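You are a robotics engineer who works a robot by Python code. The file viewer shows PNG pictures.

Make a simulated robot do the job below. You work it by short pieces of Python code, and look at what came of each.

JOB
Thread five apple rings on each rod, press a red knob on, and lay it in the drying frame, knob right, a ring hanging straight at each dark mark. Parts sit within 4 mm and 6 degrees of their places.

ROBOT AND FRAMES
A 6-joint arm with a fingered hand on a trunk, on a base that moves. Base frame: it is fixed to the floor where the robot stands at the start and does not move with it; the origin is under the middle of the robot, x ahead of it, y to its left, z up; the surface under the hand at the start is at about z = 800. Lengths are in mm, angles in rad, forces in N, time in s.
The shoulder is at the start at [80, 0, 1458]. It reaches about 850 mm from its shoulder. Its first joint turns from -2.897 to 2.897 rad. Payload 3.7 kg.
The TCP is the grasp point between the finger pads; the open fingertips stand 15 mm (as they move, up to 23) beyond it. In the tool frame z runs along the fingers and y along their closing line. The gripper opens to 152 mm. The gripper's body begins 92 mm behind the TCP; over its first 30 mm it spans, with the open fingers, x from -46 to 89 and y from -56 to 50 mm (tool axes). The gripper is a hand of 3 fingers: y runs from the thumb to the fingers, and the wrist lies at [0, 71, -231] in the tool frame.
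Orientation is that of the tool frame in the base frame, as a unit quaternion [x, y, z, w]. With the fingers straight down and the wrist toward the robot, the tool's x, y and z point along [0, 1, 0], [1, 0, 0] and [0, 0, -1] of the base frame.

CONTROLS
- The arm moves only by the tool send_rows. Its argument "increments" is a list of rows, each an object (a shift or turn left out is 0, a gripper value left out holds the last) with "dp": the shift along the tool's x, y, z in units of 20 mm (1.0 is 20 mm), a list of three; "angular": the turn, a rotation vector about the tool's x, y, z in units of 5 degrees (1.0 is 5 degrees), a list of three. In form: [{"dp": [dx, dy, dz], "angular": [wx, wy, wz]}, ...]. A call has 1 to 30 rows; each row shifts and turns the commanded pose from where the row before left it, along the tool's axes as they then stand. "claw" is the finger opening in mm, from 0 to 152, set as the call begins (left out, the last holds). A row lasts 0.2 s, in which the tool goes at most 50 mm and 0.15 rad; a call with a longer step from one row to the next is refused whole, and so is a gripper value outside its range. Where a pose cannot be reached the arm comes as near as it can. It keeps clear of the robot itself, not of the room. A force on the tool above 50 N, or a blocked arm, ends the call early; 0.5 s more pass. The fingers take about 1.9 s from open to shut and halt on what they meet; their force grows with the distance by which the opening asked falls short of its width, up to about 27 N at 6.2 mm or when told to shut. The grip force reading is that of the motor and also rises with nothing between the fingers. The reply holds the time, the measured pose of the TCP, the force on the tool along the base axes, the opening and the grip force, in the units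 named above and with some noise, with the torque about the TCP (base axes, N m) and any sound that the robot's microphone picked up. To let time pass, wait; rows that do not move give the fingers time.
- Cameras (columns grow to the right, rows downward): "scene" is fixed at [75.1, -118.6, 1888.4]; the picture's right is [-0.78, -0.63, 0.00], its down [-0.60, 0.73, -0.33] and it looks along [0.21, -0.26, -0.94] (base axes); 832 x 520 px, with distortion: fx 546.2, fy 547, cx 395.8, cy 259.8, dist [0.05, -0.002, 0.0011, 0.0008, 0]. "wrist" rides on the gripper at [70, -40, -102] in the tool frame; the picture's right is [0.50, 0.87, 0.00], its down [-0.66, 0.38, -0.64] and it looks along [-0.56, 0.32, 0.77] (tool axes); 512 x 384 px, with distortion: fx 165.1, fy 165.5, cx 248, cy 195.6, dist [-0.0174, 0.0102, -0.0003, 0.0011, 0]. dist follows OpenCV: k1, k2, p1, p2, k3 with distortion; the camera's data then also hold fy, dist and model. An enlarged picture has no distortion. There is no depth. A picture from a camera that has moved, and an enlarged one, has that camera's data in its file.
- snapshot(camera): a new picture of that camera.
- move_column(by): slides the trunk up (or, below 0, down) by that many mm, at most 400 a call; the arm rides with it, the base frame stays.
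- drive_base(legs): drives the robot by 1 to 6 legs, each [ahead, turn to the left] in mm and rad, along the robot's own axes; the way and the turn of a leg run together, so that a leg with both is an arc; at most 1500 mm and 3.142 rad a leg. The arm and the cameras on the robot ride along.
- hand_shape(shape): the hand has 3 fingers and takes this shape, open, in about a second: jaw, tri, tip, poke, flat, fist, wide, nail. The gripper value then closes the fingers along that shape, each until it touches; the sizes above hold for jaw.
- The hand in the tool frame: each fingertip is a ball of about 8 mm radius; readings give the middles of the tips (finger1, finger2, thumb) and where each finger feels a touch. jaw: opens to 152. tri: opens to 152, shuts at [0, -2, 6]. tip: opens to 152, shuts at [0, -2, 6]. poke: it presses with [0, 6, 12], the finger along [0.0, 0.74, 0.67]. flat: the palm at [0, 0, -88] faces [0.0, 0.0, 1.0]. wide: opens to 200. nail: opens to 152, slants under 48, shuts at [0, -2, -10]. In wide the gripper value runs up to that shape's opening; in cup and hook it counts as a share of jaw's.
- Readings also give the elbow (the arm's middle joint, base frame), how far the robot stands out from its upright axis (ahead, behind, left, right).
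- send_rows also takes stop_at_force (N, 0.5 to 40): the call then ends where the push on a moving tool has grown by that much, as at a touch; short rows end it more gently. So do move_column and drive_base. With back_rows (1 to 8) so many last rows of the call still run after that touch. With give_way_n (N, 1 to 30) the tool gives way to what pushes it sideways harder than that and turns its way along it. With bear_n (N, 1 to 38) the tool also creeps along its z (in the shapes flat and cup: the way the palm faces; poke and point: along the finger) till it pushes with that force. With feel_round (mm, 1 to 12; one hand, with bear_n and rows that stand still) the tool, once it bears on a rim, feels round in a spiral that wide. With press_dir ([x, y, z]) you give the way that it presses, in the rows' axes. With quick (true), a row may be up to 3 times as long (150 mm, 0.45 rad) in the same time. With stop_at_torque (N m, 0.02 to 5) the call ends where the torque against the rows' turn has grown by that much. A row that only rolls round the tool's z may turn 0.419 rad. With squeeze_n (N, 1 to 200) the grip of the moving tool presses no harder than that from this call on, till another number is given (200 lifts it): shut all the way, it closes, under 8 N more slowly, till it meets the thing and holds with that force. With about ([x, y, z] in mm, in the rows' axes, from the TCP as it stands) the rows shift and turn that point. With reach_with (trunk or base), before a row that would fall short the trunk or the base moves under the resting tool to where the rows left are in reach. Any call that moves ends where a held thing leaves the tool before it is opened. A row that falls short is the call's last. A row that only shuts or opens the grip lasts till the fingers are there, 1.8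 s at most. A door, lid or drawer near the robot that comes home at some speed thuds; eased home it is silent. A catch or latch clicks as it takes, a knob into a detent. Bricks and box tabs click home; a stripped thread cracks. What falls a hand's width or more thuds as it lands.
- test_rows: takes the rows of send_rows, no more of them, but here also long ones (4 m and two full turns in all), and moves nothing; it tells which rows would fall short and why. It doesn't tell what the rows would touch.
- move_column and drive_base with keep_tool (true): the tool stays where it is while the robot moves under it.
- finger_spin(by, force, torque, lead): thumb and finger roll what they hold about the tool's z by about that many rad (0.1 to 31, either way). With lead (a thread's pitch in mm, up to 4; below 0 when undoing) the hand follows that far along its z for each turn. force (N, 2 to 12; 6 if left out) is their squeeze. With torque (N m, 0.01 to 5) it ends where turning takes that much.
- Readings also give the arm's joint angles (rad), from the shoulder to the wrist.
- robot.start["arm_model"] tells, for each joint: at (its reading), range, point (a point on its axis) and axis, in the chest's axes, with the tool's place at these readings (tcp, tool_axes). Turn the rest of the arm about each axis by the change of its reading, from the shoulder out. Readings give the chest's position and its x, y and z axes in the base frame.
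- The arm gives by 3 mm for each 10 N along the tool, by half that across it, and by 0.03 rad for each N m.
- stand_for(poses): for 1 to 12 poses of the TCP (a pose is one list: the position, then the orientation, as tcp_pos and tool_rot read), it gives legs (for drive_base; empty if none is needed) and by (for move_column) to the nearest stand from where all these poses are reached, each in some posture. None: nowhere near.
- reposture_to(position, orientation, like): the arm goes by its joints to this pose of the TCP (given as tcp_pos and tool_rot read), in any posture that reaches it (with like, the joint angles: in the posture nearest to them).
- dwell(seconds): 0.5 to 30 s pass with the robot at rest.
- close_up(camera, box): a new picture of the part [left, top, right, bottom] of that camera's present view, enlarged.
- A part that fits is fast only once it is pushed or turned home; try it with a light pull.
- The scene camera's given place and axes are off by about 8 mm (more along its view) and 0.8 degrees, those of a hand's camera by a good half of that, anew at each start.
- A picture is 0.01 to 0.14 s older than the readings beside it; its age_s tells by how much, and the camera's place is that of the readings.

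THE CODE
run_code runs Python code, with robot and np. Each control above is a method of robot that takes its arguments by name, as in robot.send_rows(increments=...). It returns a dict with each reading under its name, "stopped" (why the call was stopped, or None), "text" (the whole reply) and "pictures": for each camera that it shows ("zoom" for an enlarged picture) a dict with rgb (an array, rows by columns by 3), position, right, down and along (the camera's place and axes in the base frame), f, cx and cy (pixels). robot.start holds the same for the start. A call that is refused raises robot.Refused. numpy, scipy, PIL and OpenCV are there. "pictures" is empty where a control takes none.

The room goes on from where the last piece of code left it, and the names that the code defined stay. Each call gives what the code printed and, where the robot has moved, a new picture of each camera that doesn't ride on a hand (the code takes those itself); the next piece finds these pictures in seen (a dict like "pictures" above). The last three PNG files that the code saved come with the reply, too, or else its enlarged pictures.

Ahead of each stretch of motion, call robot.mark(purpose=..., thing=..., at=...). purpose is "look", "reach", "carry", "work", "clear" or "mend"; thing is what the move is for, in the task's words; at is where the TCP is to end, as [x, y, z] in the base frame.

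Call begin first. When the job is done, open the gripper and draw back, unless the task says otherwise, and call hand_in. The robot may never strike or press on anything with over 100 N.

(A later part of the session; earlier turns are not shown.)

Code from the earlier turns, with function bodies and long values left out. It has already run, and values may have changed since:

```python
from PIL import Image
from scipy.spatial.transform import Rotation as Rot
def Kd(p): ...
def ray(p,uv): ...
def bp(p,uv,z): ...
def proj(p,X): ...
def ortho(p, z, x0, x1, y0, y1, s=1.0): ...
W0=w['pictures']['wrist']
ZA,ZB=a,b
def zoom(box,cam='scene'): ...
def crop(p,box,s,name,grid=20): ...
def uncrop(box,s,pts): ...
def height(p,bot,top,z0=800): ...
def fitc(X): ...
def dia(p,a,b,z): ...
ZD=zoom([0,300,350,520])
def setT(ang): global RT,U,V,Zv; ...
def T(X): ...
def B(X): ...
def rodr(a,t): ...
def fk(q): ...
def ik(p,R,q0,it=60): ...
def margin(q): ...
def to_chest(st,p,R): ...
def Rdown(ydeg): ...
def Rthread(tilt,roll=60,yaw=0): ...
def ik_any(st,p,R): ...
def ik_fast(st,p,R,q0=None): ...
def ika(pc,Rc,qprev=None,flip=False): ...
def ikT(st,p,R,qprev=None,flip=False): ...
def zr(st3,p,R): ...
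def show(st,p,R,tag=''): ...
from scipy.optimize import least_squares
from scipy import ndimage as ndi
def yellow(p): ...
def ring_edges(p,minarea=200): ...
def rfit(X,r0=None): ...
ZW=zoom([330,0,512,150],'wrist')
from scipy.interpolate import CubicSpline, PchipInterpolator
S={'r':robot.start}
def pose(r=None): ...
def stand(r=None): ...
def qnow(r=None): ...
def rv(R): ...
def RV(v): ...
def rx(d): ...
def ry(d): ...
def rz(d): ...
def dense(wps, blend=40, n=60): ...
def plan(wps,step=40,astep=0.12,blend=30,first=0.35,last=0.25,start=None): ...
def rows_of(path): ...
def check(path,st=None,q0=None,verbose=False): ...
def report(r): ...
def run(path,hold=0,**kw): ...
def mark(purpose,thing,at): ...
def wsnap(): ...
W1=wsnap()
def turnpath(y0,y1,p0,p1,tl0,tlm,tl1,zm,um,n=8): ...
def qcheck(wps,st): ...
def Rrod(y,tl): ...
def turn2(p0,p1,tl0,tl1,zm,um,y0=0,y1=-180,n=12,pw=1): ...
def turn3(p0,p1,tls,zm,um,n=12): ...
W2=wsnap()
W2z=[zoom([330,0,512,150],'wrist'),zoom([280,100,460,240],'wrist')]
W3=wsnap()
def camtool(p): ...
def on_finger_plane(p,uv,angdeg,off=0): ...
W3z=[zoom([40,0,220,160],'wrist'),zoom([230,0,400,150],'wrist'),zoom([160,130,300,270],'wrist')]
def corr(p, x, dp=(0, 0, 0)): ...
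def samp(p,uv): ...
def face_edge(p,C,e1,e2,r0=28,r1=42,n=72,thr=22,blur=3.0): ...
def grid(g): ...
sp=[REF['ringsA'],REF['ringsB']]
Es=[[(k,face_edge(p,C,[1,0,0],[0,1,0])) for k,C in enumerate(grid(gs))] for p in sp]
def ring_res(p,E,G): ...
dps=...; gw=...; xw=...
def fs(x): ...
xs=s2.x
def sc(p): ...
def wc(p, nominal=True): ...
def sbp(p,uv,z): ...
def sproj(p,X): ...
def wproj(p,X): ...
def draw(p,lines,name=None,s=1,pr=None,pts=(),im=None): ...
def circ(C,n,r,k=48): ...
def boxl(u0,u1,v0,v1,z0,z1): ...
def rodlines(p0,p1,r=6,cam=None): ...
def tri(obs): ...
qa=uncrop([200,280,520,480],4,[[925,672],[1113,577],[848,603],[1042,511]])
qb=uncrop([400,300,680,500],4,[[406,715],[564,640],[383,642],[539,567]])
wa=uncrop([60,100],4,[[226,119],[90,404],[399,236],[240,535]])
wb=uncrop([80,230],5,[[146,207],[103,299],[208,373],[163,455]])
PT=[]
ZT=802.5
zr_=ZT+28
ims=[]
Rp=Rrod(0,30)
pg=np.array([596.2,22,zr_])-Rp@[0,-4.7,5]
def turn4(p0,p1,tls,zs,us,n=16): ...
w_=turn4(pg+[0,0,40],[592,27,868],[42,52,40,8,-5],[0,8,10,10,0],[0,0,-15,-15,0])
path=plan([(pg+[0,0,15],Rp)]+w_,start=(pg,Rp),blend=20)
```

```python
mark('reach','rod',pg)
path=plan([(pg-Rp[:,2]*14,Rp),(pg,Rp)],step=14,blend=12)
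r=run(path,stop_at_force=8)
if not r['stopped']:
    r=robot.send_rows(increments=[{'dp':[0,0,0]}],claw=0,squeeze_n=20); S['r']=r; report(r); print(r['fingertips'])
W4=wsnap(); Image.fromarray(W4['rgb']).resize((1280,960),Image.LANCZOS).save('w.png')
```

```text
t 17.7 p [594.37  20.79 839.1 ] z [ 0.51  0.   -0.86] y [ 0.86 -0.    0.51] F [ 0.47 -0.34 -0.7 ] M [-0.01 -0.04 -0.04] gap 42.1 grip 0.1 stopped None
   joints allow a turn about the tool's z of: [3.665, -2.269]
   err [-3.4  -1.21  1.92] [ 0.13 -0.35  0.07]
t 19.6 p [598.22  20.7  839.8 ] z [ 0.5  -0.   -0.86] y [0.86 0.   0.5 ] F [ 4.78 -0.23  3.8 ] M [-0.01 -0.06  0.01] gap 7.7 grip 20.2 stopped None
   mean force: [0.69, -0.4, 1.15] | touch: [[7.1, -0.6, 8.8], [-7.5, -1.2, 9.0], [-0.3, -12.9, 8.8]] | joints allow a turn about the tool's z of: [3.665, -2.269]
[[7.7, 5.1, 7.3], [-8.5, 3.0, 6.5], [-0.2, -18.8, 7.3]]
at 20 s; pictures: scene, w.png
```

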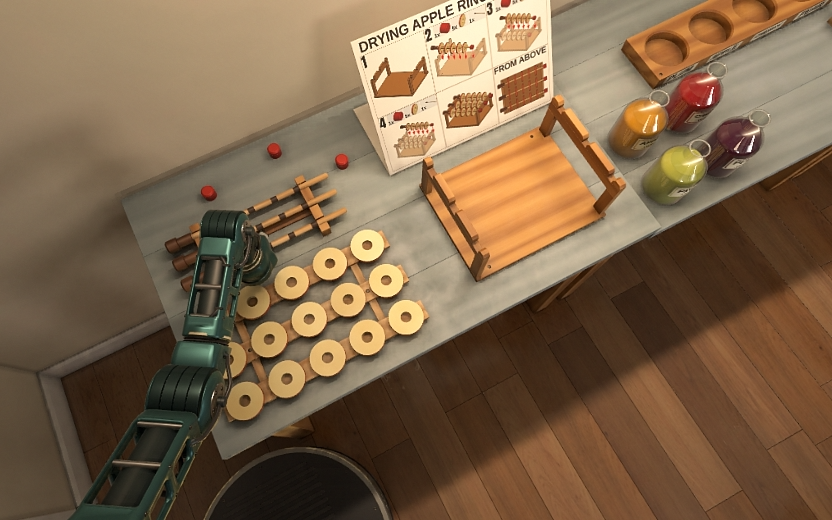

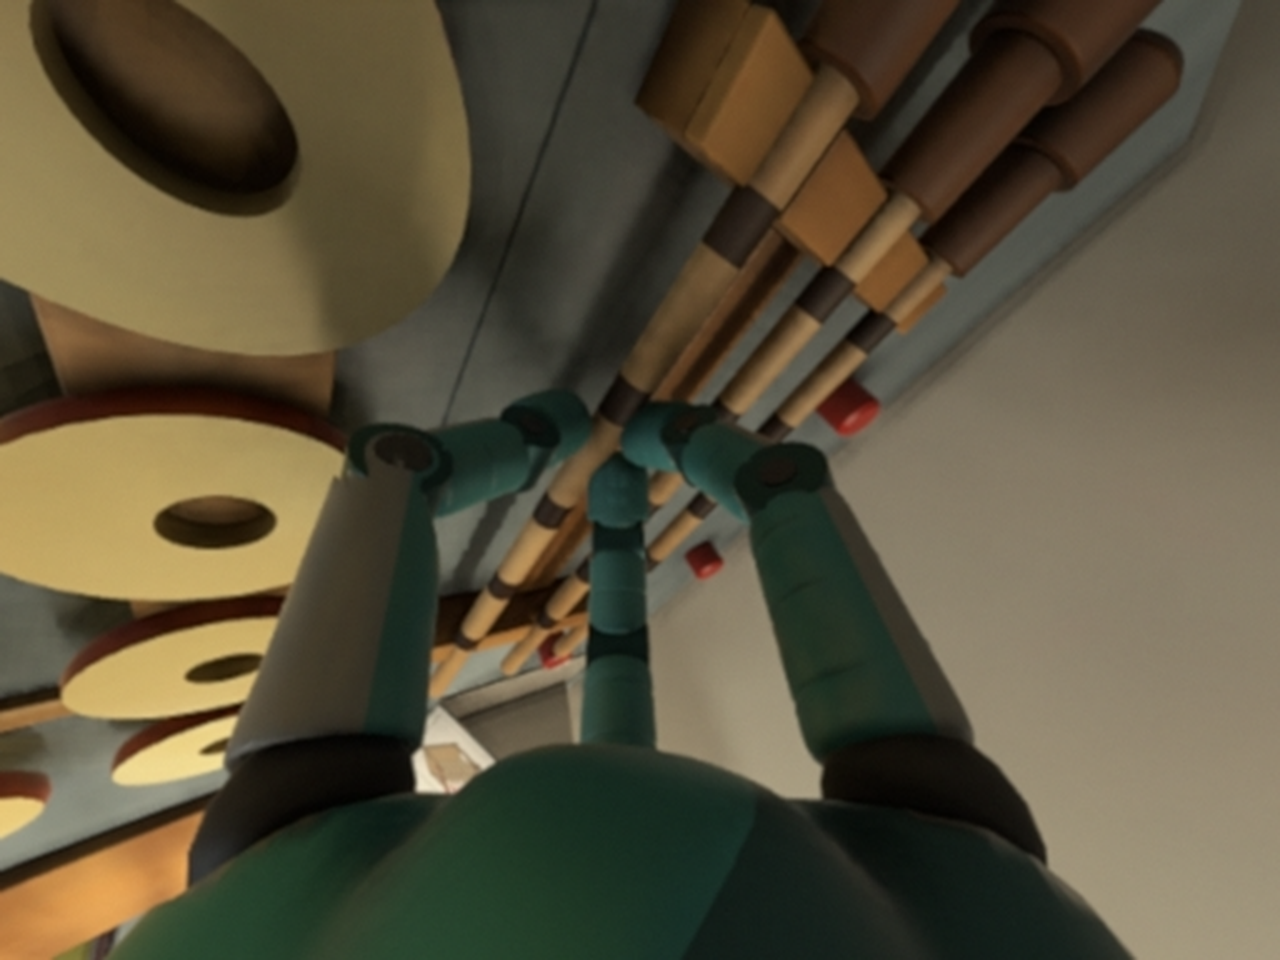

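```python
def fkpose(r=None):
    r=r or S['r']; x,R,_,_=fk(qnow(r)); C=np.array(r['chest axes']).T
    return T(np.array(r['chest position'])+C@x),RT.T@C@R
CAMP=np.array([70,-40,-102.])
def campose(p):
    R=p['pose'][1]; return T(p['position'])-R@CAMP
print('reading',pose()[0],'fk',fkpose()[0],'cam',campose(W4),stand())
print('target',pg)
print('start: reading',pose(robot.start)[0],'fk',fkpose(robot.start)[0],'cam',T(W0['position'])-pose(robot.start)[1]@CAMP)
for w_ in (W1,W2,W3): print(w_['pose'][0],campose(w_))
for i in range(3):
    w_=wsnap(); print(campose(w_),w_['age_s'])
print(S['r']['text'])
print(open('now.json').read()[:1500])
```

```text
reading [598.22  20.7  839.8 ] fk [598.4   21.28 841.27] cam [596.76  20.93 840.42] (np.float64(24.93394480947844), np.float64(301.60661199025105), np.float64(-0.01396617895478362), np.float64(1322.7999999999997))
target [597.77  22.   837.18]
start: reading [ 282.39 -413.46 1066.4 ] fk [ 281.42 -412.89 1065.16] cam [ 280.85 -412.92 1065.1 ]
[ 113.87 -191.05 1065.5 ] [ 113.8  -190.97 1067.14]
[ 114.73 -191.01  931.1 ] [ 112.9  -193.11  931.42]
[568.46  40.78 866.8 ] [567.19  40.55 868.37]
[596.76  20.93 840.42] 0.036
[596.76  20.93 840.42] 0.036
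[596.76  20.93 840.42] 0.036
clock: 19.6
tcp_pos: [557.7, -217.4, 839.8]
tool_rot: [0.806, 0.531, 0.142, 0.219]
ft_force: [4.3, -2.1, 3.8]
mean force: [0.69, -0.4, 1.15]
wrist_torque: [-0.03, -0.05, 0.01]
finger_gap: 7.7
grasp_force: 20.2
shape: jaw
fingertips: [[7.7, 5.1, 7.3], [-8.5, 3.0, 6.5], [-0.2, -18.8, 7.3]]
touch: [[7.1, -0.6, 8.8], [-7.5, -1.2, 9.0], [-0.3, -12.9, 8.8]]
joint angles: [0.552, 0.737, 0.0, 0.899, -0.096, -1.775, -0.578]
elbow: [360.6, 20.1, 1093.2]
joints allow a turn about the tool's z of: [3.665, -2.269]
trunk travel left (down, up): [-683.0, 157.0]
robot x, y, heading: [140.7, 264.4, -0.421]
stands out: [599.0, 268.0, 304.0, 325.0]
chest position: [142.1, 267.2, 1322.8]
chest axes: [[0.913, -0.408, 0.0002], [0.408, 0.913, -0.0001], [-0.0001, 0.0002, 1.0]]
{"scene": "pics/049_scene"}
at 20 s; pictures: none, as the robot has not moved
```

```python
LOG=[]
def pose_read(r=None):
    r=r or S['r']; return T(r['tcp_pos']),RT.T@Rot.from_quat(r['tool_rot']).as_matrix()
def measure():
    p1,R1=pose_read(); p2,R2=fkpose()
    c=robot.snapshot(camera='wrist')['pictures']['wrist']
    p3=T(c['position'])-R1@CAMP
    Rm=Rot.from_matrix([R1,R2]).mean().as_matrix()
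    return (p1+p2+p3)/3,Rm,(p1,p2,p3),c
def update(cmd=None,w=0.5):
    m,Rm,parts,c=measure()
    if cmd is None: S['est']=(m,Rm)
    else: S['est']=(cmd[0]*(1-w)+m*w,Rm)
    LOG.append(dict(t=S['r']['clock'],cmd=cmd,m=m,Rm=Rm,parts=parts,F=T(S['r']['ft_force'])))
    S['w']=fixcam(c); return m,Rm
def pose(r=None):
    return pose_read(r) if r is not None else S['est']
def fixcam(c):
    c=dict(c); p,R=S['est']; c['pose']=(p,R); c['raw']=c['position']; c['position']=B(p+R@CAMP); return c
def wsnap(): return fixcam(robot.snapshot(camera='wrist')['pictures']['wrist'])
def wzoom(box): return fixcam(zoom(box,'wrist'))
def report(r):
    p,R=pose()
    print('t',r['clock'],'p',p,'z',R[:,2],'y',R[:,1],'F',T(r['ft_force']),'M',T(r['wrist_torque']),'gap',r['finger_gap'],'grip',r['grasp_force'],'stopped',r['stopped'])
    ex=[l for l in r['text'].split('\n') if not any(l.startswith(k) for k in ('clock','tcp_pos','tool_rot','ft_force','wrist_torque','finger_gap','grasp_force','shape','fingertips','joint angles','elbow','trunk travel','robot x','stands out','chest','joints allow'))]
    if ex: print('  ',' | '.join(ex))
def run(path,hold=0,**kw):
    rows=rows_of(path)+[{'dp':[0,0,0]}]*hold
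    for i in range(0,len(rows),30):
        r=robot.send_rows(increments=rows[i:i+30],**kw); S['r']=r
        if r['stopped']: break
    m,Rm=update(None if r['stopped'] else path[-1],0.6); report(r)
    print('   err',m-path[-1][0],np.degrees(rv(Rm@path[-1][1].T)))
    return r
def grip(claw,n=1,**kw):
    r=robot.send_rows(increments=[{'dp':[0,0,0]}]*n,claw=float(claw),**kw); S['r']=r; update(S['est'],0.4); report(r); print('   tips',r['fingertips']); return r
def showw(name='w.png',lines=(),pts=(),s=2.5): draw(S['w'],lines,name,s,pts=pts)
update(); S['est']=(S['est'][0]-[0.5,0,0.8],S['est'][1]); print(pose())
p0=pose()[0]
w_=turn4(p0+[0,0,38],[592,29,870],[42,52,40,8,0],[0,8,10,10,0],[0,0,-15,-15,0])
path=plan([(p0+[0,0,15],Rp)]+w_,blend=20,astep=0.14,first=0.25); q=check(path)
```

```text
(array([597.29,  20.97, 839.7 ]), array([[ 0.  ,  0.86,  0.5 ],
       [ 1.  ,  0.  , -0.  ],
       [-0.  ,  0.5 , -0.86]]))
rows 29 margin 0.17 at (2, [33, 39, 62, -3, -105, -34]) elbow z 1026 min elbow bend 0.82 max dq 0.17 end q [ 32.  37.  66.  22. -70. 146.]
at 20 s; pictures: none, as the robot has not moved
```

```python
mark('carry','rod',path[-1][0])
r=run(path); print(r['fingertips']); showw()
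W5=S['w']; W5z=[wzoom([0,100,240,300]),wzoom([280,0,512,190]),wzoom([170,120,330,260])]
Z5=[zoom([140,215,280,305]),zoom([235,170,375,260])]
Image.fromarray(np.vstack([z_['rgb'] for z_ in Z5])).save('a.png')
```

```text
t 21.2 p [597.61  22.59 878.07] z [ 0.69 -0.09 -0.71] y [ 0.71 -0.09  0.7 ] F [ 0.09  0.04 -0.2 ] M [-0.01 -0.07  0.  ] gap 1.4 grip 0.1 stopped stopped in row 6: the held thing left the tool; the commanded pose is now the measured one
   stopped in row 6: the held thing left the tool; the commanded pose is now the measured one
   err [ 5.61 -6.41  8.07] [-65.5    4.44 160.37]
[[6.8, 3.9, 7.4], [-7.2, 3.9, 6.5], [-0.4, -11.7, 6.4]]
at 21 s; pictures: scene, w.png, a.png
```

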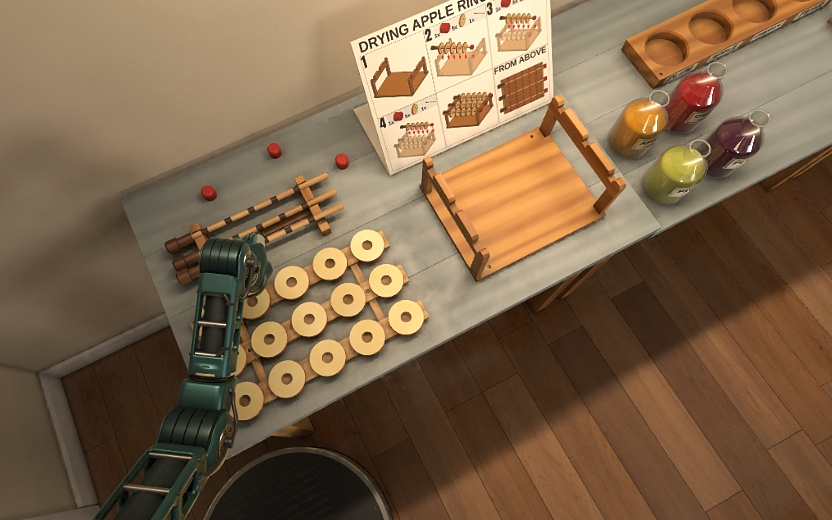

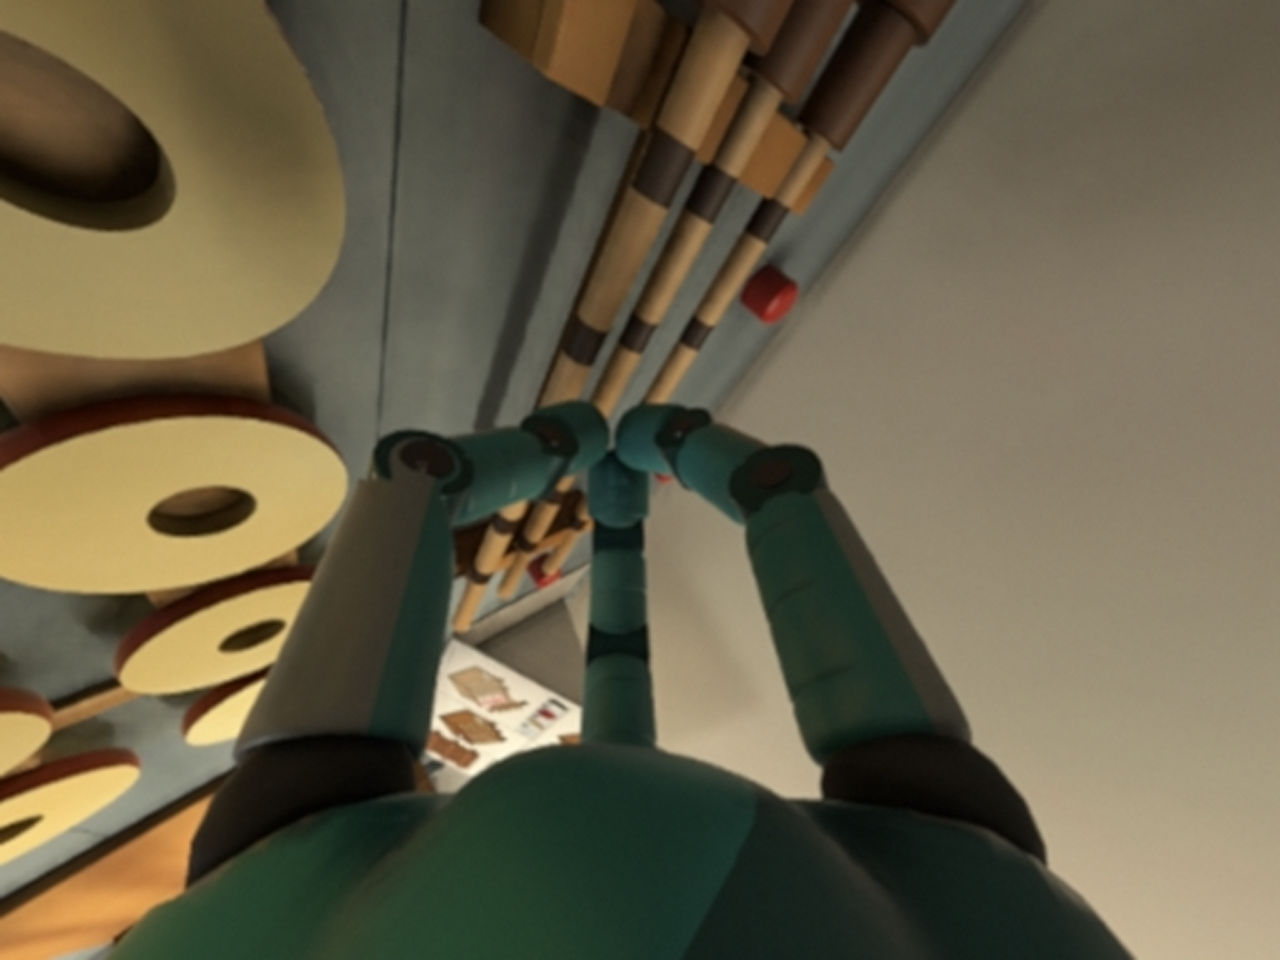

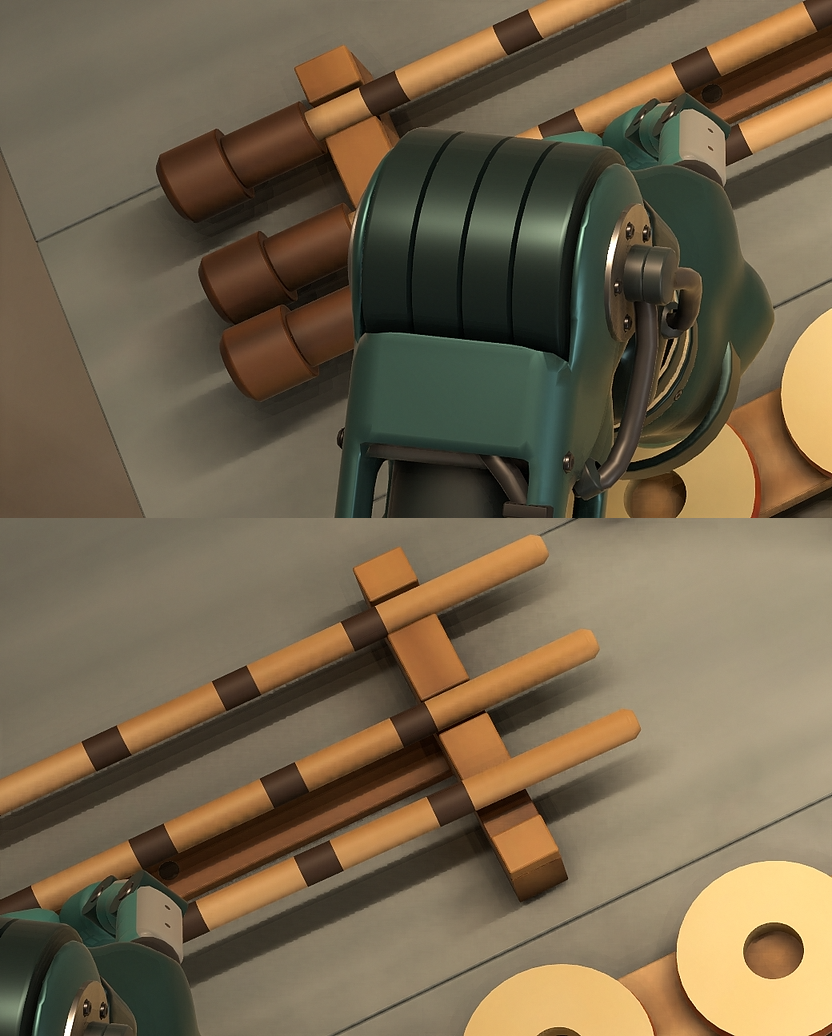

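```python
def sil_edges(p,cam,p0,p1,r,ts,search=4.0,side=(1,-1)):
    # subpixel silhouette points of a cylinder near its predicted outline
    p0=np.array(p0,float);p1=np.array(p1,float); d=(p1-p0)/np.linalg.norm(p1-p0); o=T(cam['position'])
    w=(o-p0)-((o-p0)@d)*d; w/=np.linalg.norm(w); n=np.cross(d,w); out=[]; H,W_=p['rgb'].shape[:2]
    for t in ts:
        C=p0+d*t
        if (B(C)-cam['position'])@cam['along']<20: continue
        for sg in side:
            e=proj(cam,B(np.array([C+sg*n*(r-search),C+sg*n*(r+search)])))
            if (e<1).any() or (e[:,0]>W_-2).any() or (e[:,1]>H-2).any(): continue
            L=np.linalg.norm(e[1]-e[0]); tt=np.linspace(0,1,max(int(L*4),12)); uv=e[0]+np.outer(tt,e[1]-e[0]); c=samp(p,uv)
            g=np.linalg.norm(ndi.gaussian_filter1d(c,3,axis=0,order=1,mode='nearest'),axis=1); i=np.argmax(g)
            if 2<i<len(g)-3 and g[i]>1.2: out.append(uv[i])
    return np.array(out).reshape(-1,2)
def linedist(cam,uv,p0,d):
    v=T(ray(cam,uv)); n=np.cross(v,d); n/=np.linalg.norm(n,axis=1)[:,None]
    return np.abs(n@(T(cam['position'])-p0))
def fit_rod(views,a,b,ts,search=(4,2.5,1.5),prior=3.0):
    # a,b: two points on the axis; their u and z are fitted. views: (picture,camera)
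    a=np.array(a,float);b=np.array(b,float);x=np.zeros(4)
    mk=lambda x:(a+[x[0],0,x[1]],b+[x[2],0,x[3]])
    for s_ in search:
        E=[sil_edges(p,c,*mk(x),6,ts,s_) for p,c in views]
        def f(x):
            A_,B_=mk(x); d=(B_-A_)/np.linalg.norm(B_-A_)
            return np.concatenate([(linedist(c,e,A_,d)-6)/0.25 for (p,c),e in zip(views,E) if len(e)]+[x/prior])
        s=least_squares(f,x,loss='cauchy'); x=s.x
    print('  rod fit',*mk(x),'n',[len(e) for e in E],'inl',np.mean(np.abs(s.fun)<1.5).round(2))
    return mk(x)
print(sbp(Z5[1],[[451,803-518],[320,861-518]],ZT+34),sbp(Z5[0],[[735,143]],ZT+34))
views=[(z_,sc(z_)) for z_ in Z5]+[(z_,wc(z_)) for z_ in W5z]
a,b=fit_rod(views,[611,115,ZT+34],[607,-190,ZT+34],np.arange(5,300,4.))
ims=[draw(z_,rodlines(a,b,6,wc(z_)),s=1) for z_ in W5z]; im2=[draw(z_,rodlines(a,b,6,sc(z_)),s=1) for z_ in Z5]
Image.fromarray(np.hstack(ims)).save('a.png');Image.fromarray(np.hstack(im2)).save('b.png')
```

```text
[[ 603.13 -117.49  836.5 ]
 [ 604.72  -66.17  836.5 ]] [[605.35 -16.24 836.5 ]]
  rod fit [608.01 115.   837.17] [ 601.1  -190.    837.14] n [46, 98, 94, 15, 89] inl 0.74
at 21 s; pictures: a.png, b.png
```

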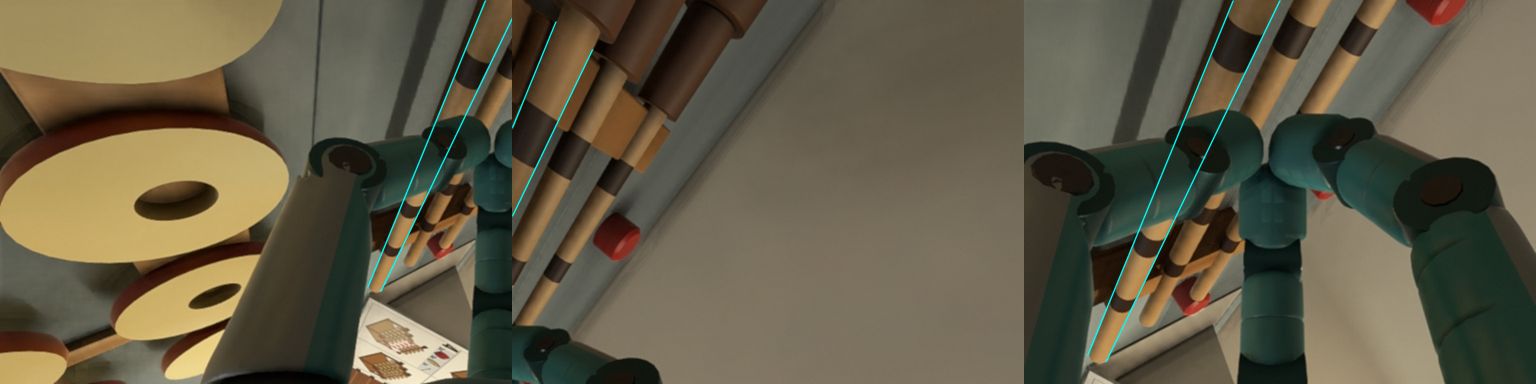

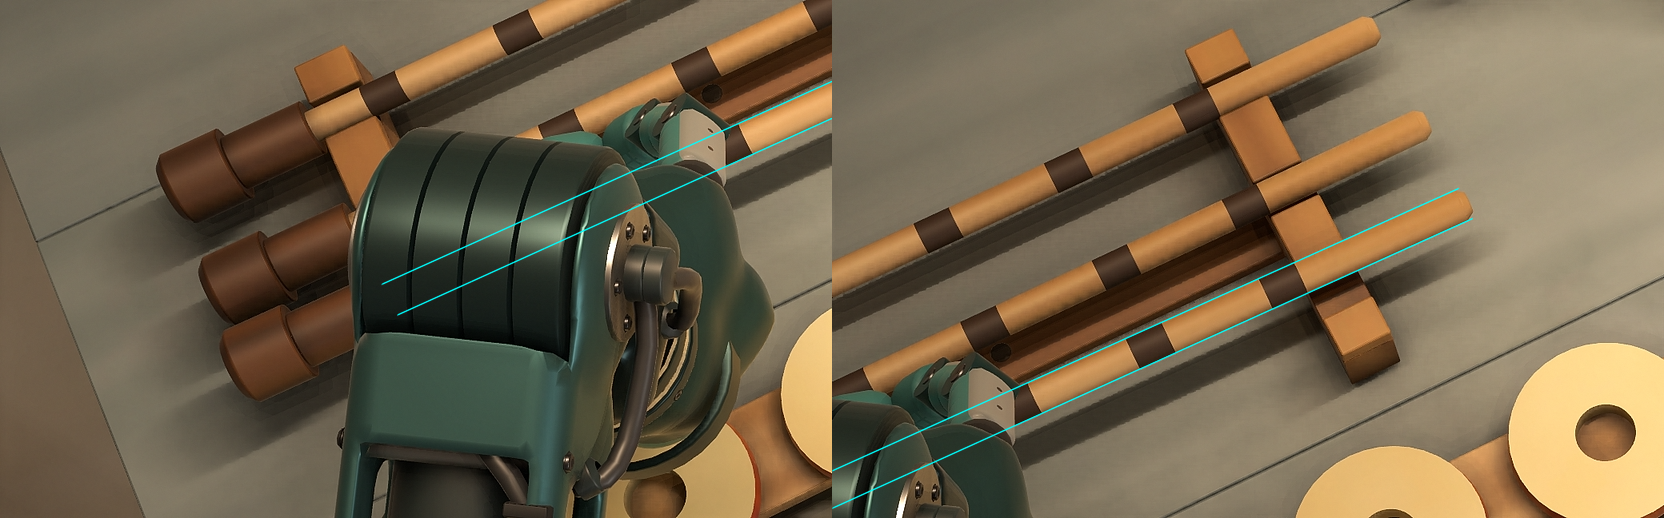

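```python
Z6=[zoom([140,215,280,305]),zoom([235,170,375,260])]; W6z=[wzoom([200,0,340,130]),wzoom([200,140,300,220]),wzoom([160,190,260,265])]
def spheres(p,tips,r=8):
    t,R=p['pose']; o=T(wc(p)['position']); L=[]
    for x in tips:
        C=t+R@np.array(x); L.append(circ(C,C-o,r))
    return L
views=[(z_,sc(z_)) for z_ in Z6]+[(z_,wc(z_)) for z_ in W6z]
a,b=fit_rod(views,[608,115,ZT+34],[601,-190,ZT+34],np.arange(5,300,4.))
ims=[draw(z_,spheres(z_,S['r']['fingertips'])+rodlines(a,b,6,wc(z_)),s=1.5) for z_ in W6z]
Image.fromarray(np.hstack(ims)).save('a.png')
crop(Z6[1],[380,150,700,420],3,'b.png')
```

```text
rod fit [608.11 115.   837.14] [ 600.86 -190.    837.59] n [47, 99, 33, 28, 68] inl 0.76
at 21 s; pictures: b.png
```

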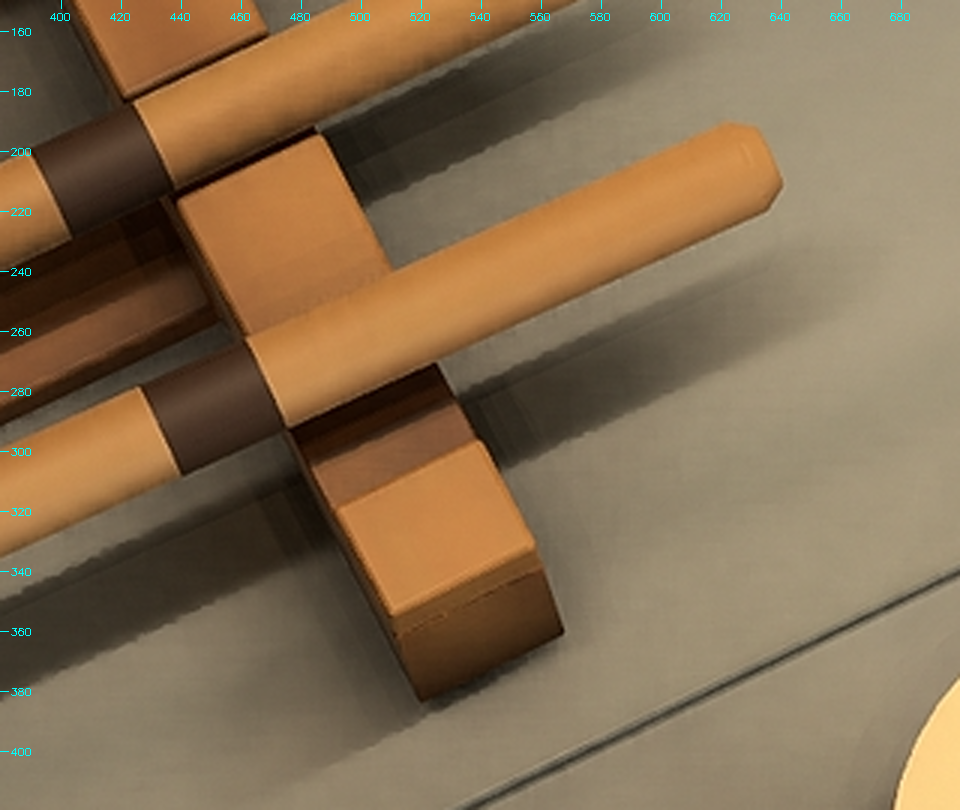

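View /workdir/runs/start0/a.png

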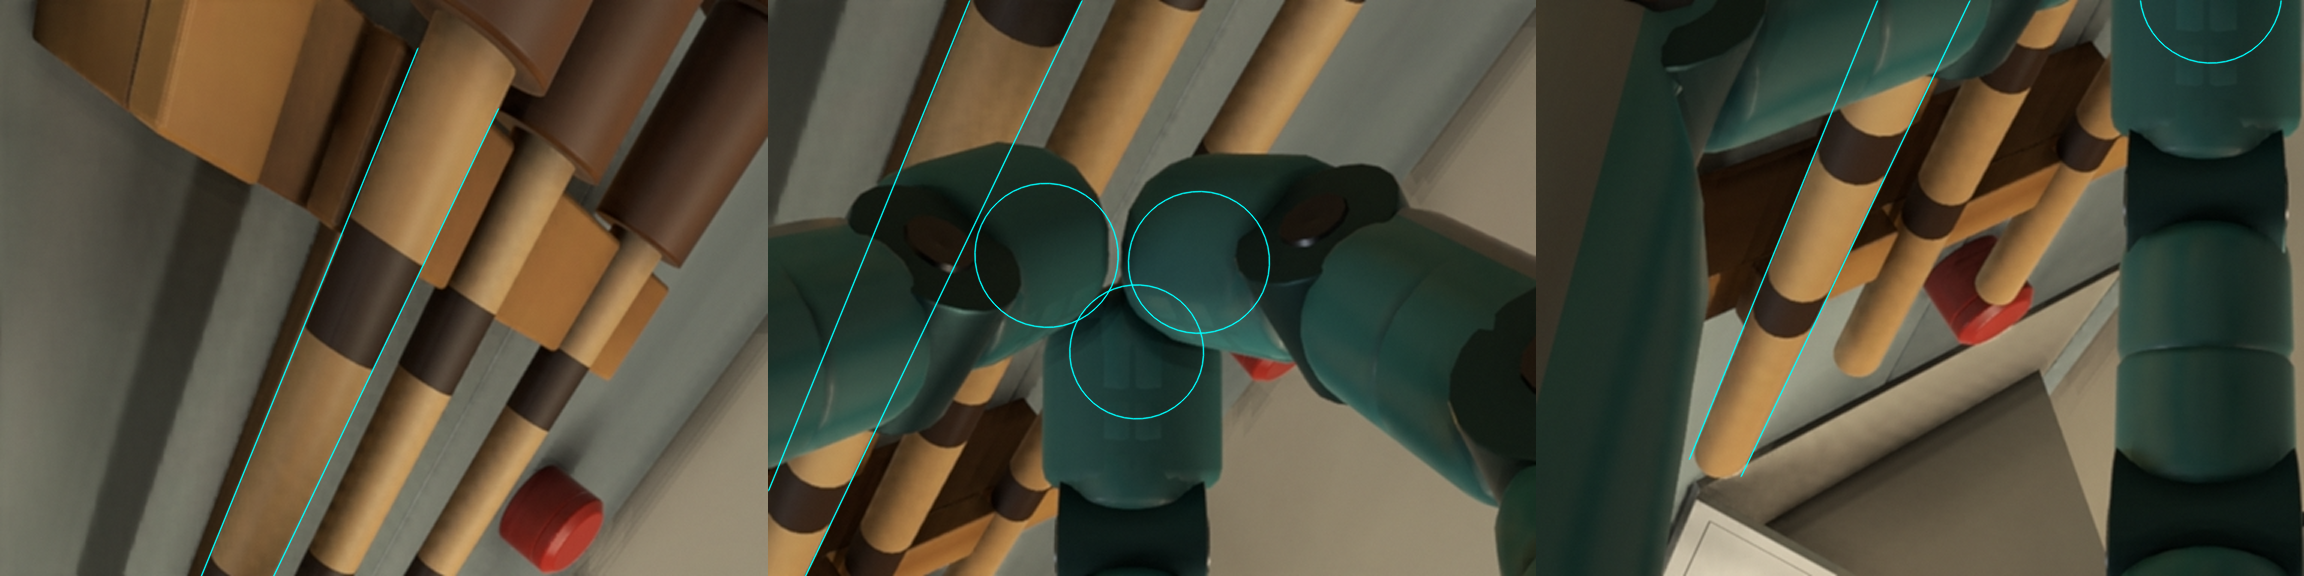

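```python
def rob(r): return np.sign(r)*np.sqrt(2*np.log1p(r**2/2))
def tocam(p,pos): q=dict(p); q['position']=B(pos); return q
# stops: name -> (estimated TCP, R, sigma)
ST={'0':((pose(robot.start)[0]+fkpose(robot.start)[0]+T(W0['position'])-pose(robot.start)[1]@CAMP)/3,pose(robot.start)[1],0.7)}
for n,w_ in (('1',W1),('2',W2),('3',W3)): ST[n]=((w_['pose'][0]+campose(w_))/2,w_['pose'][1],0.8)
ST['4']=(np.array([597.8,20.97,840.5]),W4['pose'][1],0.7); ST['5']=(W5['pose'][0],W5['pose'][1],0.7)
WP=[('0',W0),('0',ZW),('1',W1),('2',W2),('2',W2z[0]),('2',W2z[1]),('3',W3),('3',W3z[0]),('4',W4),('5',W5),('5',W5z[0])]
dps={n:np.zeros(3) for n in ST}
def wcam(n,p,xw_,dp): return corr(tocam(p,ST[n][0]+dp+ST[n][1]@CAMP),xw_)
present=set(range(15))
def edges_for(n,p): 
    c=wcam(n,p,xw,dps[n])
    return [(k,face_edge(c,C,[1,0,0],[0,1,0],r0=27,r1=44,blur=2.5 if p['f']<200 else 4)) for k,C in enumerate(grid(gw))]
EW=[edges_for(n,p) for n,p in WP]
E4=sil_edges(W4,wcam('4',W4,xw,0),[596.2,110,830.5],[596.2,-120,830.5],6,np.r_[np.arange(0,65,2.),np.arange(110,220,4.)],3)
X0=np.array([tri([(sc(p) if n is None else wcam(n,p,xw,0),uv) for p,n,uv in ob])[0] for ob in PT])
EXTRA=[]
def bundle():
    global gw,xw,xs,dps,X0,BS
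    names=list(ST); N=len(names)
    def unpack(x): return x[:4],x[4:10],x[10:16],{n:x[16+3*i:19+3*i] for i,n in enumerate(names)},x[16+3*N:-2].reshape(-1,3),x[-2:]
    def f(x):
        g,xw_,xs_,dp,X,rod=unpack(x); G=grid(g); o=[]
        for (n,p),E in zip(WP,EW):
            sg=0.3 if p['f']<200 else 0.6
            o.append(rob(ring_res(wcam(n,p,xw_,dp[n]),E,G)/sg)*0.35)
        for p,E in zip(sp,Es): o.append(rob(ring_res(corr(p,xs_),E,G)/0.4)*0.35)
        for ob,Xi in zip(PT,X):
            for p,n,uv in ob:
                c=corr(p,xs_) if n is None else wcam(n,p,xw_,dp[n])
                o.append(rob((proj(c,B(Xi))[0]-uv)/1.0))
        r0=np.array([rod[0],20,rod[1]])
        o.append(rob((linedist(wcam('4',W4,xw_,dp['4']),E4,r0,np.array([0,1.,0]))-6)/0.4)*0.3)
        t=ST['4'][1].T@(r0-ST['4'][0]-dp['4']); o.append([(t[1]+6.8)/0.5,(t[2]-10.5)/0.7,(rod[0]-X[:8,0].mean()-25)/1.0,(rod[1]-X[[2,3,6,7],2].mean()-6.1)/0.5])
        o+=[xw_[:3]/3,xw_[3:]/0.005,xs_[:3]/8,xs_[3:]/0.012]+[dp[n]/ST[n][2] for n in names]
        for e in EXTRA: o.append(e(g,xw_,xs_,dp,X))
        return np.concatenate(o)
    x0=np.r_[gw,xw,xs,np.concatenate([dps.get(n,np.zeros(3)) for n in names]),X0.ravel(),596.2,830.5]
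    scl=np.ones(len(x0)); scl[2]=.1; scl[7:10]=.002; scl[13:16]=.001
    BS=least_squares(f,x0,x_scale=scl,max_nfev=25)
    gw,xw,xs,dps,X0,rod=unpack(BS.x); sd=np.sqrt(np.diag(np.linalg.inv(BS.jac.T@BS.jac)))
    print('grid',gw,sd[:4],'\nwrist',xw[:3],np.degrees(xw[3:]),sd[4:7],'\nscene',xs[:3],np.degrees(xs[3:]),'\nrod',rod,'in tool',ST['4'][1].T@(np.array([rod[0],20,rod[1]])-ST['4'][0]-dps['4']))
    print({n:np.round(d,1).tolist() for n,d in dps.items()}); print(X0)
bundle()
```

```text
grid [418.43 -24.98  -0.2  824.03] [0.63 1.64 0.06 0.75] 
wrist [-1.02  4.48 -0.31] [ 0.14 -0.36  0.14] [0.96 1.08 1.22] 
scene [-4.89  2.05  0.04] [ 0.29  0.52 -0.42] 
rod [596.82 827.99] in tool [-0.62 -6.81 10.06]
{'0': [0.2, 0.3, 0.5], '1': [0.7, -0.3, -0.1], '2': [0.1, 0.4, 0.1], '3': [-0.3, -0.9, -0.6], '4': [-0.2, -0.3, -0.4], '5': [-0.4, 0.5, 0.3]}
[[ 573.16  114.04  802.69]
 [ 573.84   94.65  801.76]
 [ 574.64  114.24  822.44]
 [ 574.07   94.65  823.31]
 [ 573.4  -125.76  801.58]
 [ 573.32 -145.48  801.55]
 [ 573.67 -126.28  822.68]
 [ 573.86 -145.51  822.2 ]]
at 21 s; pictures: none, as the robot has not moved
```

```python
ZT=801.7; zr_=ZT+27.6
S['est']=(S['est'][0]+dps['5'],S['est'][1]); S['n']=2
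W6z=[fixcam(z_) for z_ in W6z]
views=[(z_,sc(z_)) for z_ in Z6]+[(z_,wc(z_)) for z_ in W6z]
a,b=fit_rod(views,[610,115,ZT+34],[603,-190,ZT+34],np.arange(5,300,4.))
def run(path,hold=0,**kw):
    rows=rows_of(path)+[{'dp':[0,0,0]}]*hold
    for i in range(0,len(rows),30):
        r=robot.send_rows(increments=rows[i:i+30],**kw); S['r']=r
        if r['stopped']: break
    S['n']=1 if r['stopped'] else S['n']+1
    m,Rm=update(None if r['stopped'] else path[-1],max(1/S['n'],0.35)); report(r)
    print('   err',m-path[-1][0],np.degrees(rv(Rm@path[-1][1].T)))
    return r
def grip(claw,n=1,**kw):
    r=robot.send_rows(increments=[{'dp':[0,0,0]}]*n,claw=float(claw),**kw); S['r']=r; S['n']+=1; update(S['est'],max(1/S['n'],0.3)); report(r); print('   tips',r['fingertips']); return r
d=(a-b)/np.linalg.norm(a-b); C=b+d*(38-b[1])/d[1]; C[2]=(C[2]+ZT+33.6)/2; yaw=-np.degrees(np.arctan2(d[0],d[1])); print(C,yaw)
Rp=Rrod(yaw,33); pg=C-Rp@[0,-4.7,4.5]
path=plan([(pg-Rp[:,2]*24,Rp),(pg,Rp)],step=12,blend=10); check(path)
mark('mend','rod',pg)
r=run(path,claw=38,stop_at_force=8); showw()
print('rod in tool',pose()[1].T@(C-pose()[0]))
```

```text
rod fit [609.94 115.   836.81] [ 602.83 -190.    837.03] n [46, 97, 34, 31, 66] inl 0.75
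[608.14  38.   836.08] -1.335269591566228
rows 7 margin 0.12 at (3, [31, 36, 67, -3, -108, -31]) elbow z 1046 min elbow bend 0.98 max dq 0.10 end q [  30.   40.   56.   -3. -102.  -30.]
t 23.5 p [609.46  38.12 841.89] z [ 0.55 -0.02 -0.84] y [ 0.84 -0.02  0.55] F [ 0.12 -0.28 -0.2 ] M [-0.01  0.01  0.01] gap 38.2 grip 0.0 stopped None
   err [-0.5   0.45 -1.51] [-0.08 -0.19 -0.14]
rod in tool [-0.15 -4.28  4.14]
at 24 s; pictures: scene, w.png
```

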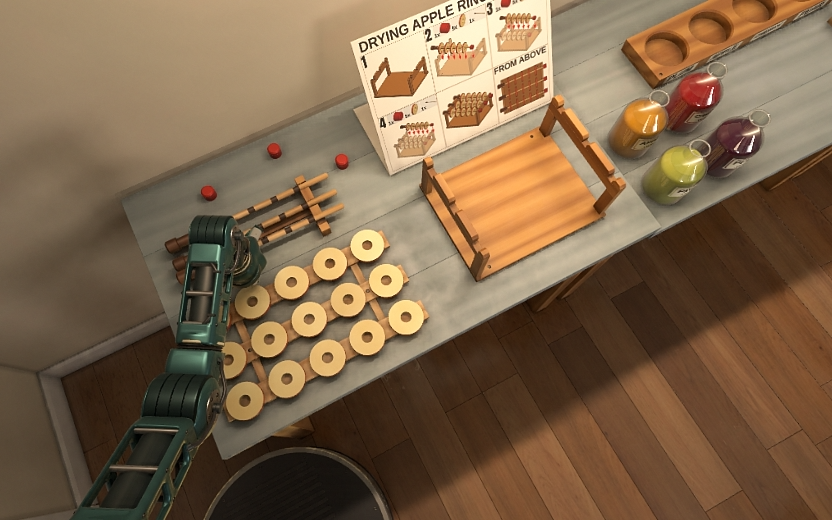

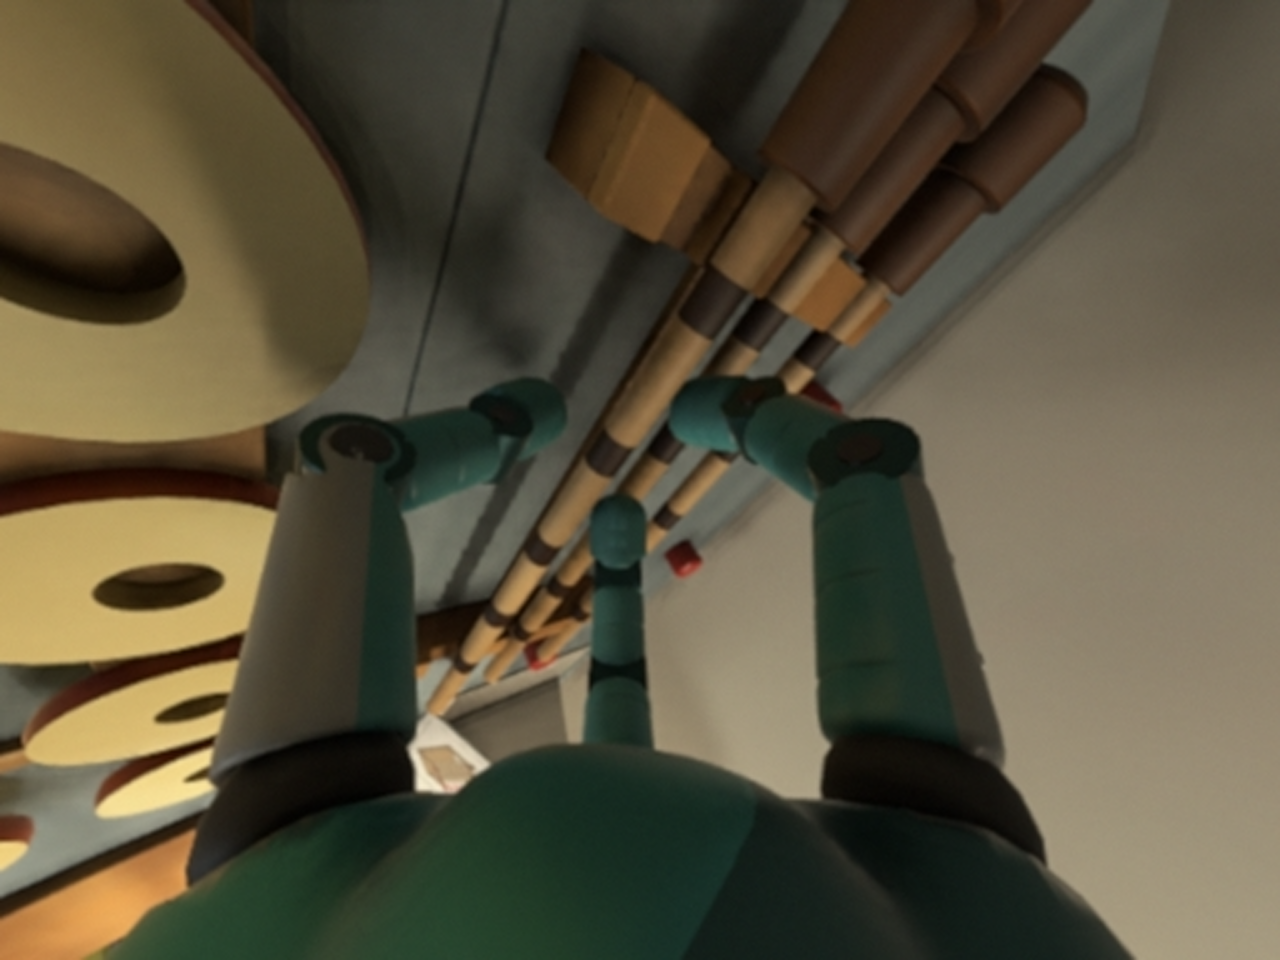

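```python
r=grip(16,squeeze_n=12); showw()
W7=S['w']
```

```text
t 24.8 p [609.35  38.16 841.49] z [ 0.55 -0.02 -0.84] y [ 0.84 -0.02  0.55] F [ 0.42 -0.47 -0.7 ] M [-0.03  0.01  0.  ] gap 22.0 grip 11.6 stopped None
   mean force: [0.08, 0.09, -0.08] | touch: [[6.7, -0.8, 1.9], [-7.6, -0.7, 1.1], [-0.2, -12.8, 4.4]]
   tips [[8.3, 3.4, 1.2], [-7.8, 5.1, 1.3], [0.4, -18.4, 4.8]]
at 25 s; pictures: scene, w.png
```

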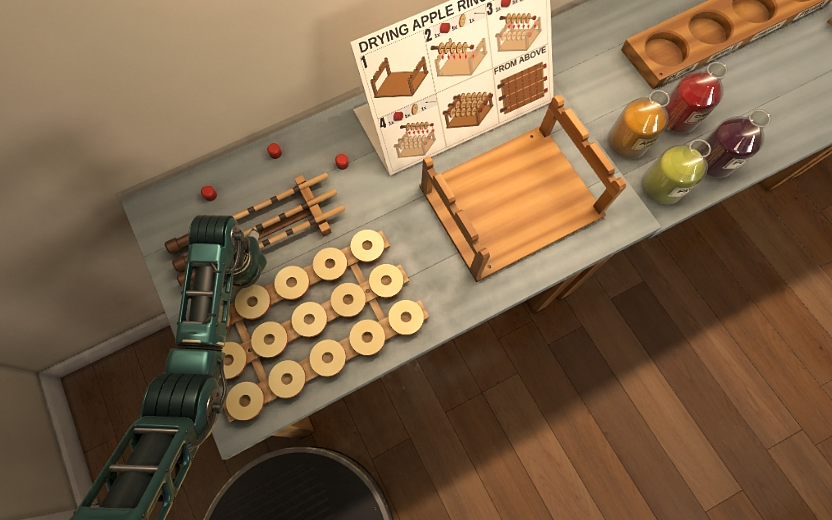

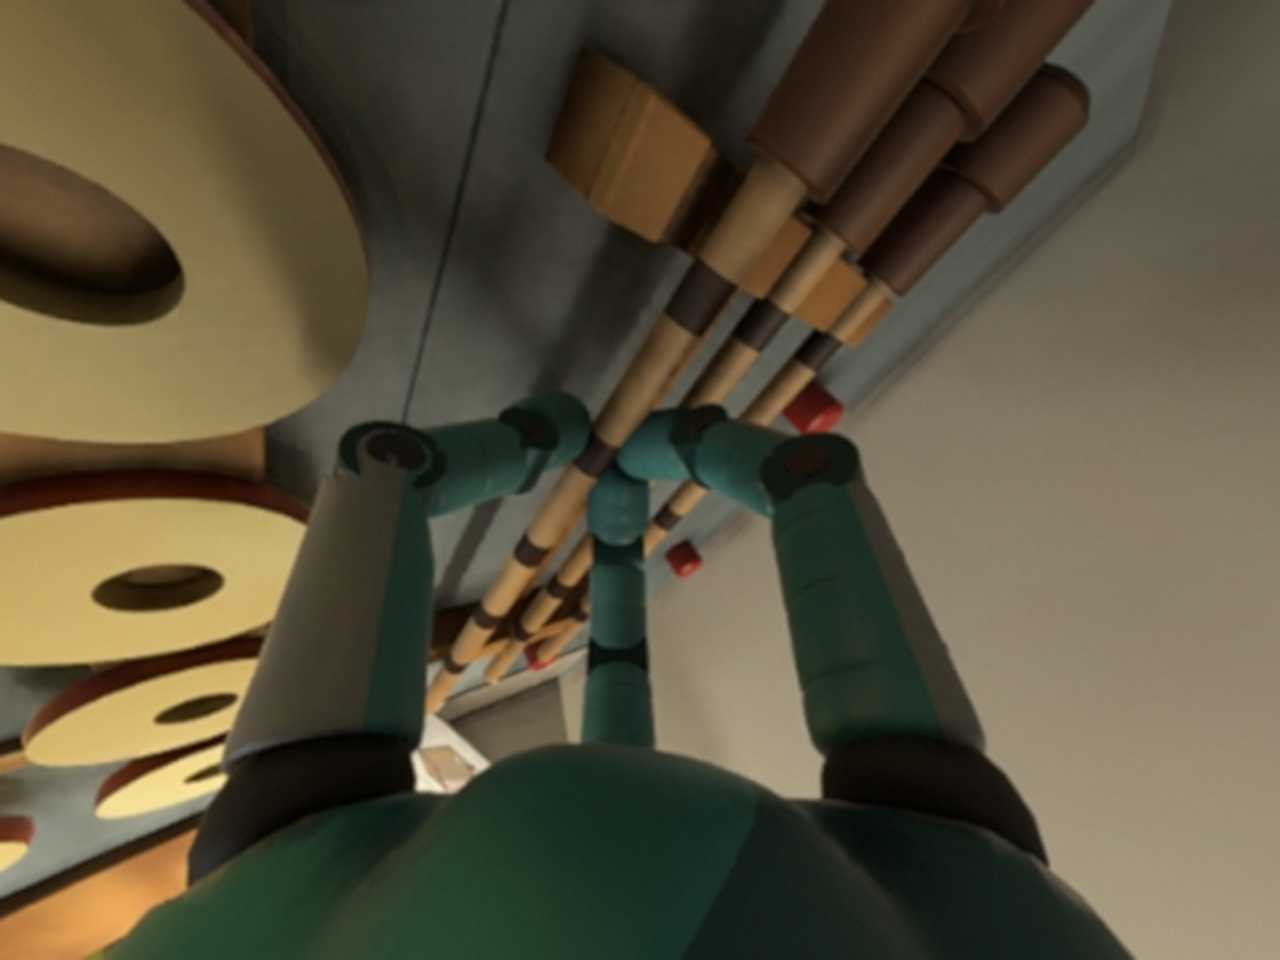

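```python
r=robot.dwell(seconds=1.5); S['r']=r; S['n']+=1; update(S['est'],0.3); report(r); print(r['fingertips'])
d_=np.abs(S['w']['rgb'].astype(int)-W7['rgb']).max(2); Image.fromarray(np.clip(d_*4,0,255).astype(np.uint8)).resize((1024,768)).save('a.png')
```

```text
t 26.3 p [609.21  38.22 841.24] z [ 0.55 -0.02 -0.84] y [ 0.84 -0.02  0.55] F [-0.29 -0.34  0.3 ] M [0.   0.   0.02] gap 19.8 grip 12.5 stopped None
   mean force: [-0.09, 0.17, -0.21] | touch: [[7.4, -0.9, 2.9], [-6.1, -1.3, 1.8], [-0.1, -12.9, 4.7]]
[[6.9, 3.4, 0.4], [-7.1, 4.4, 1.1], [-0.1, -18.4, 5.9]]
at 26 s; pictures: scene, a.png
```

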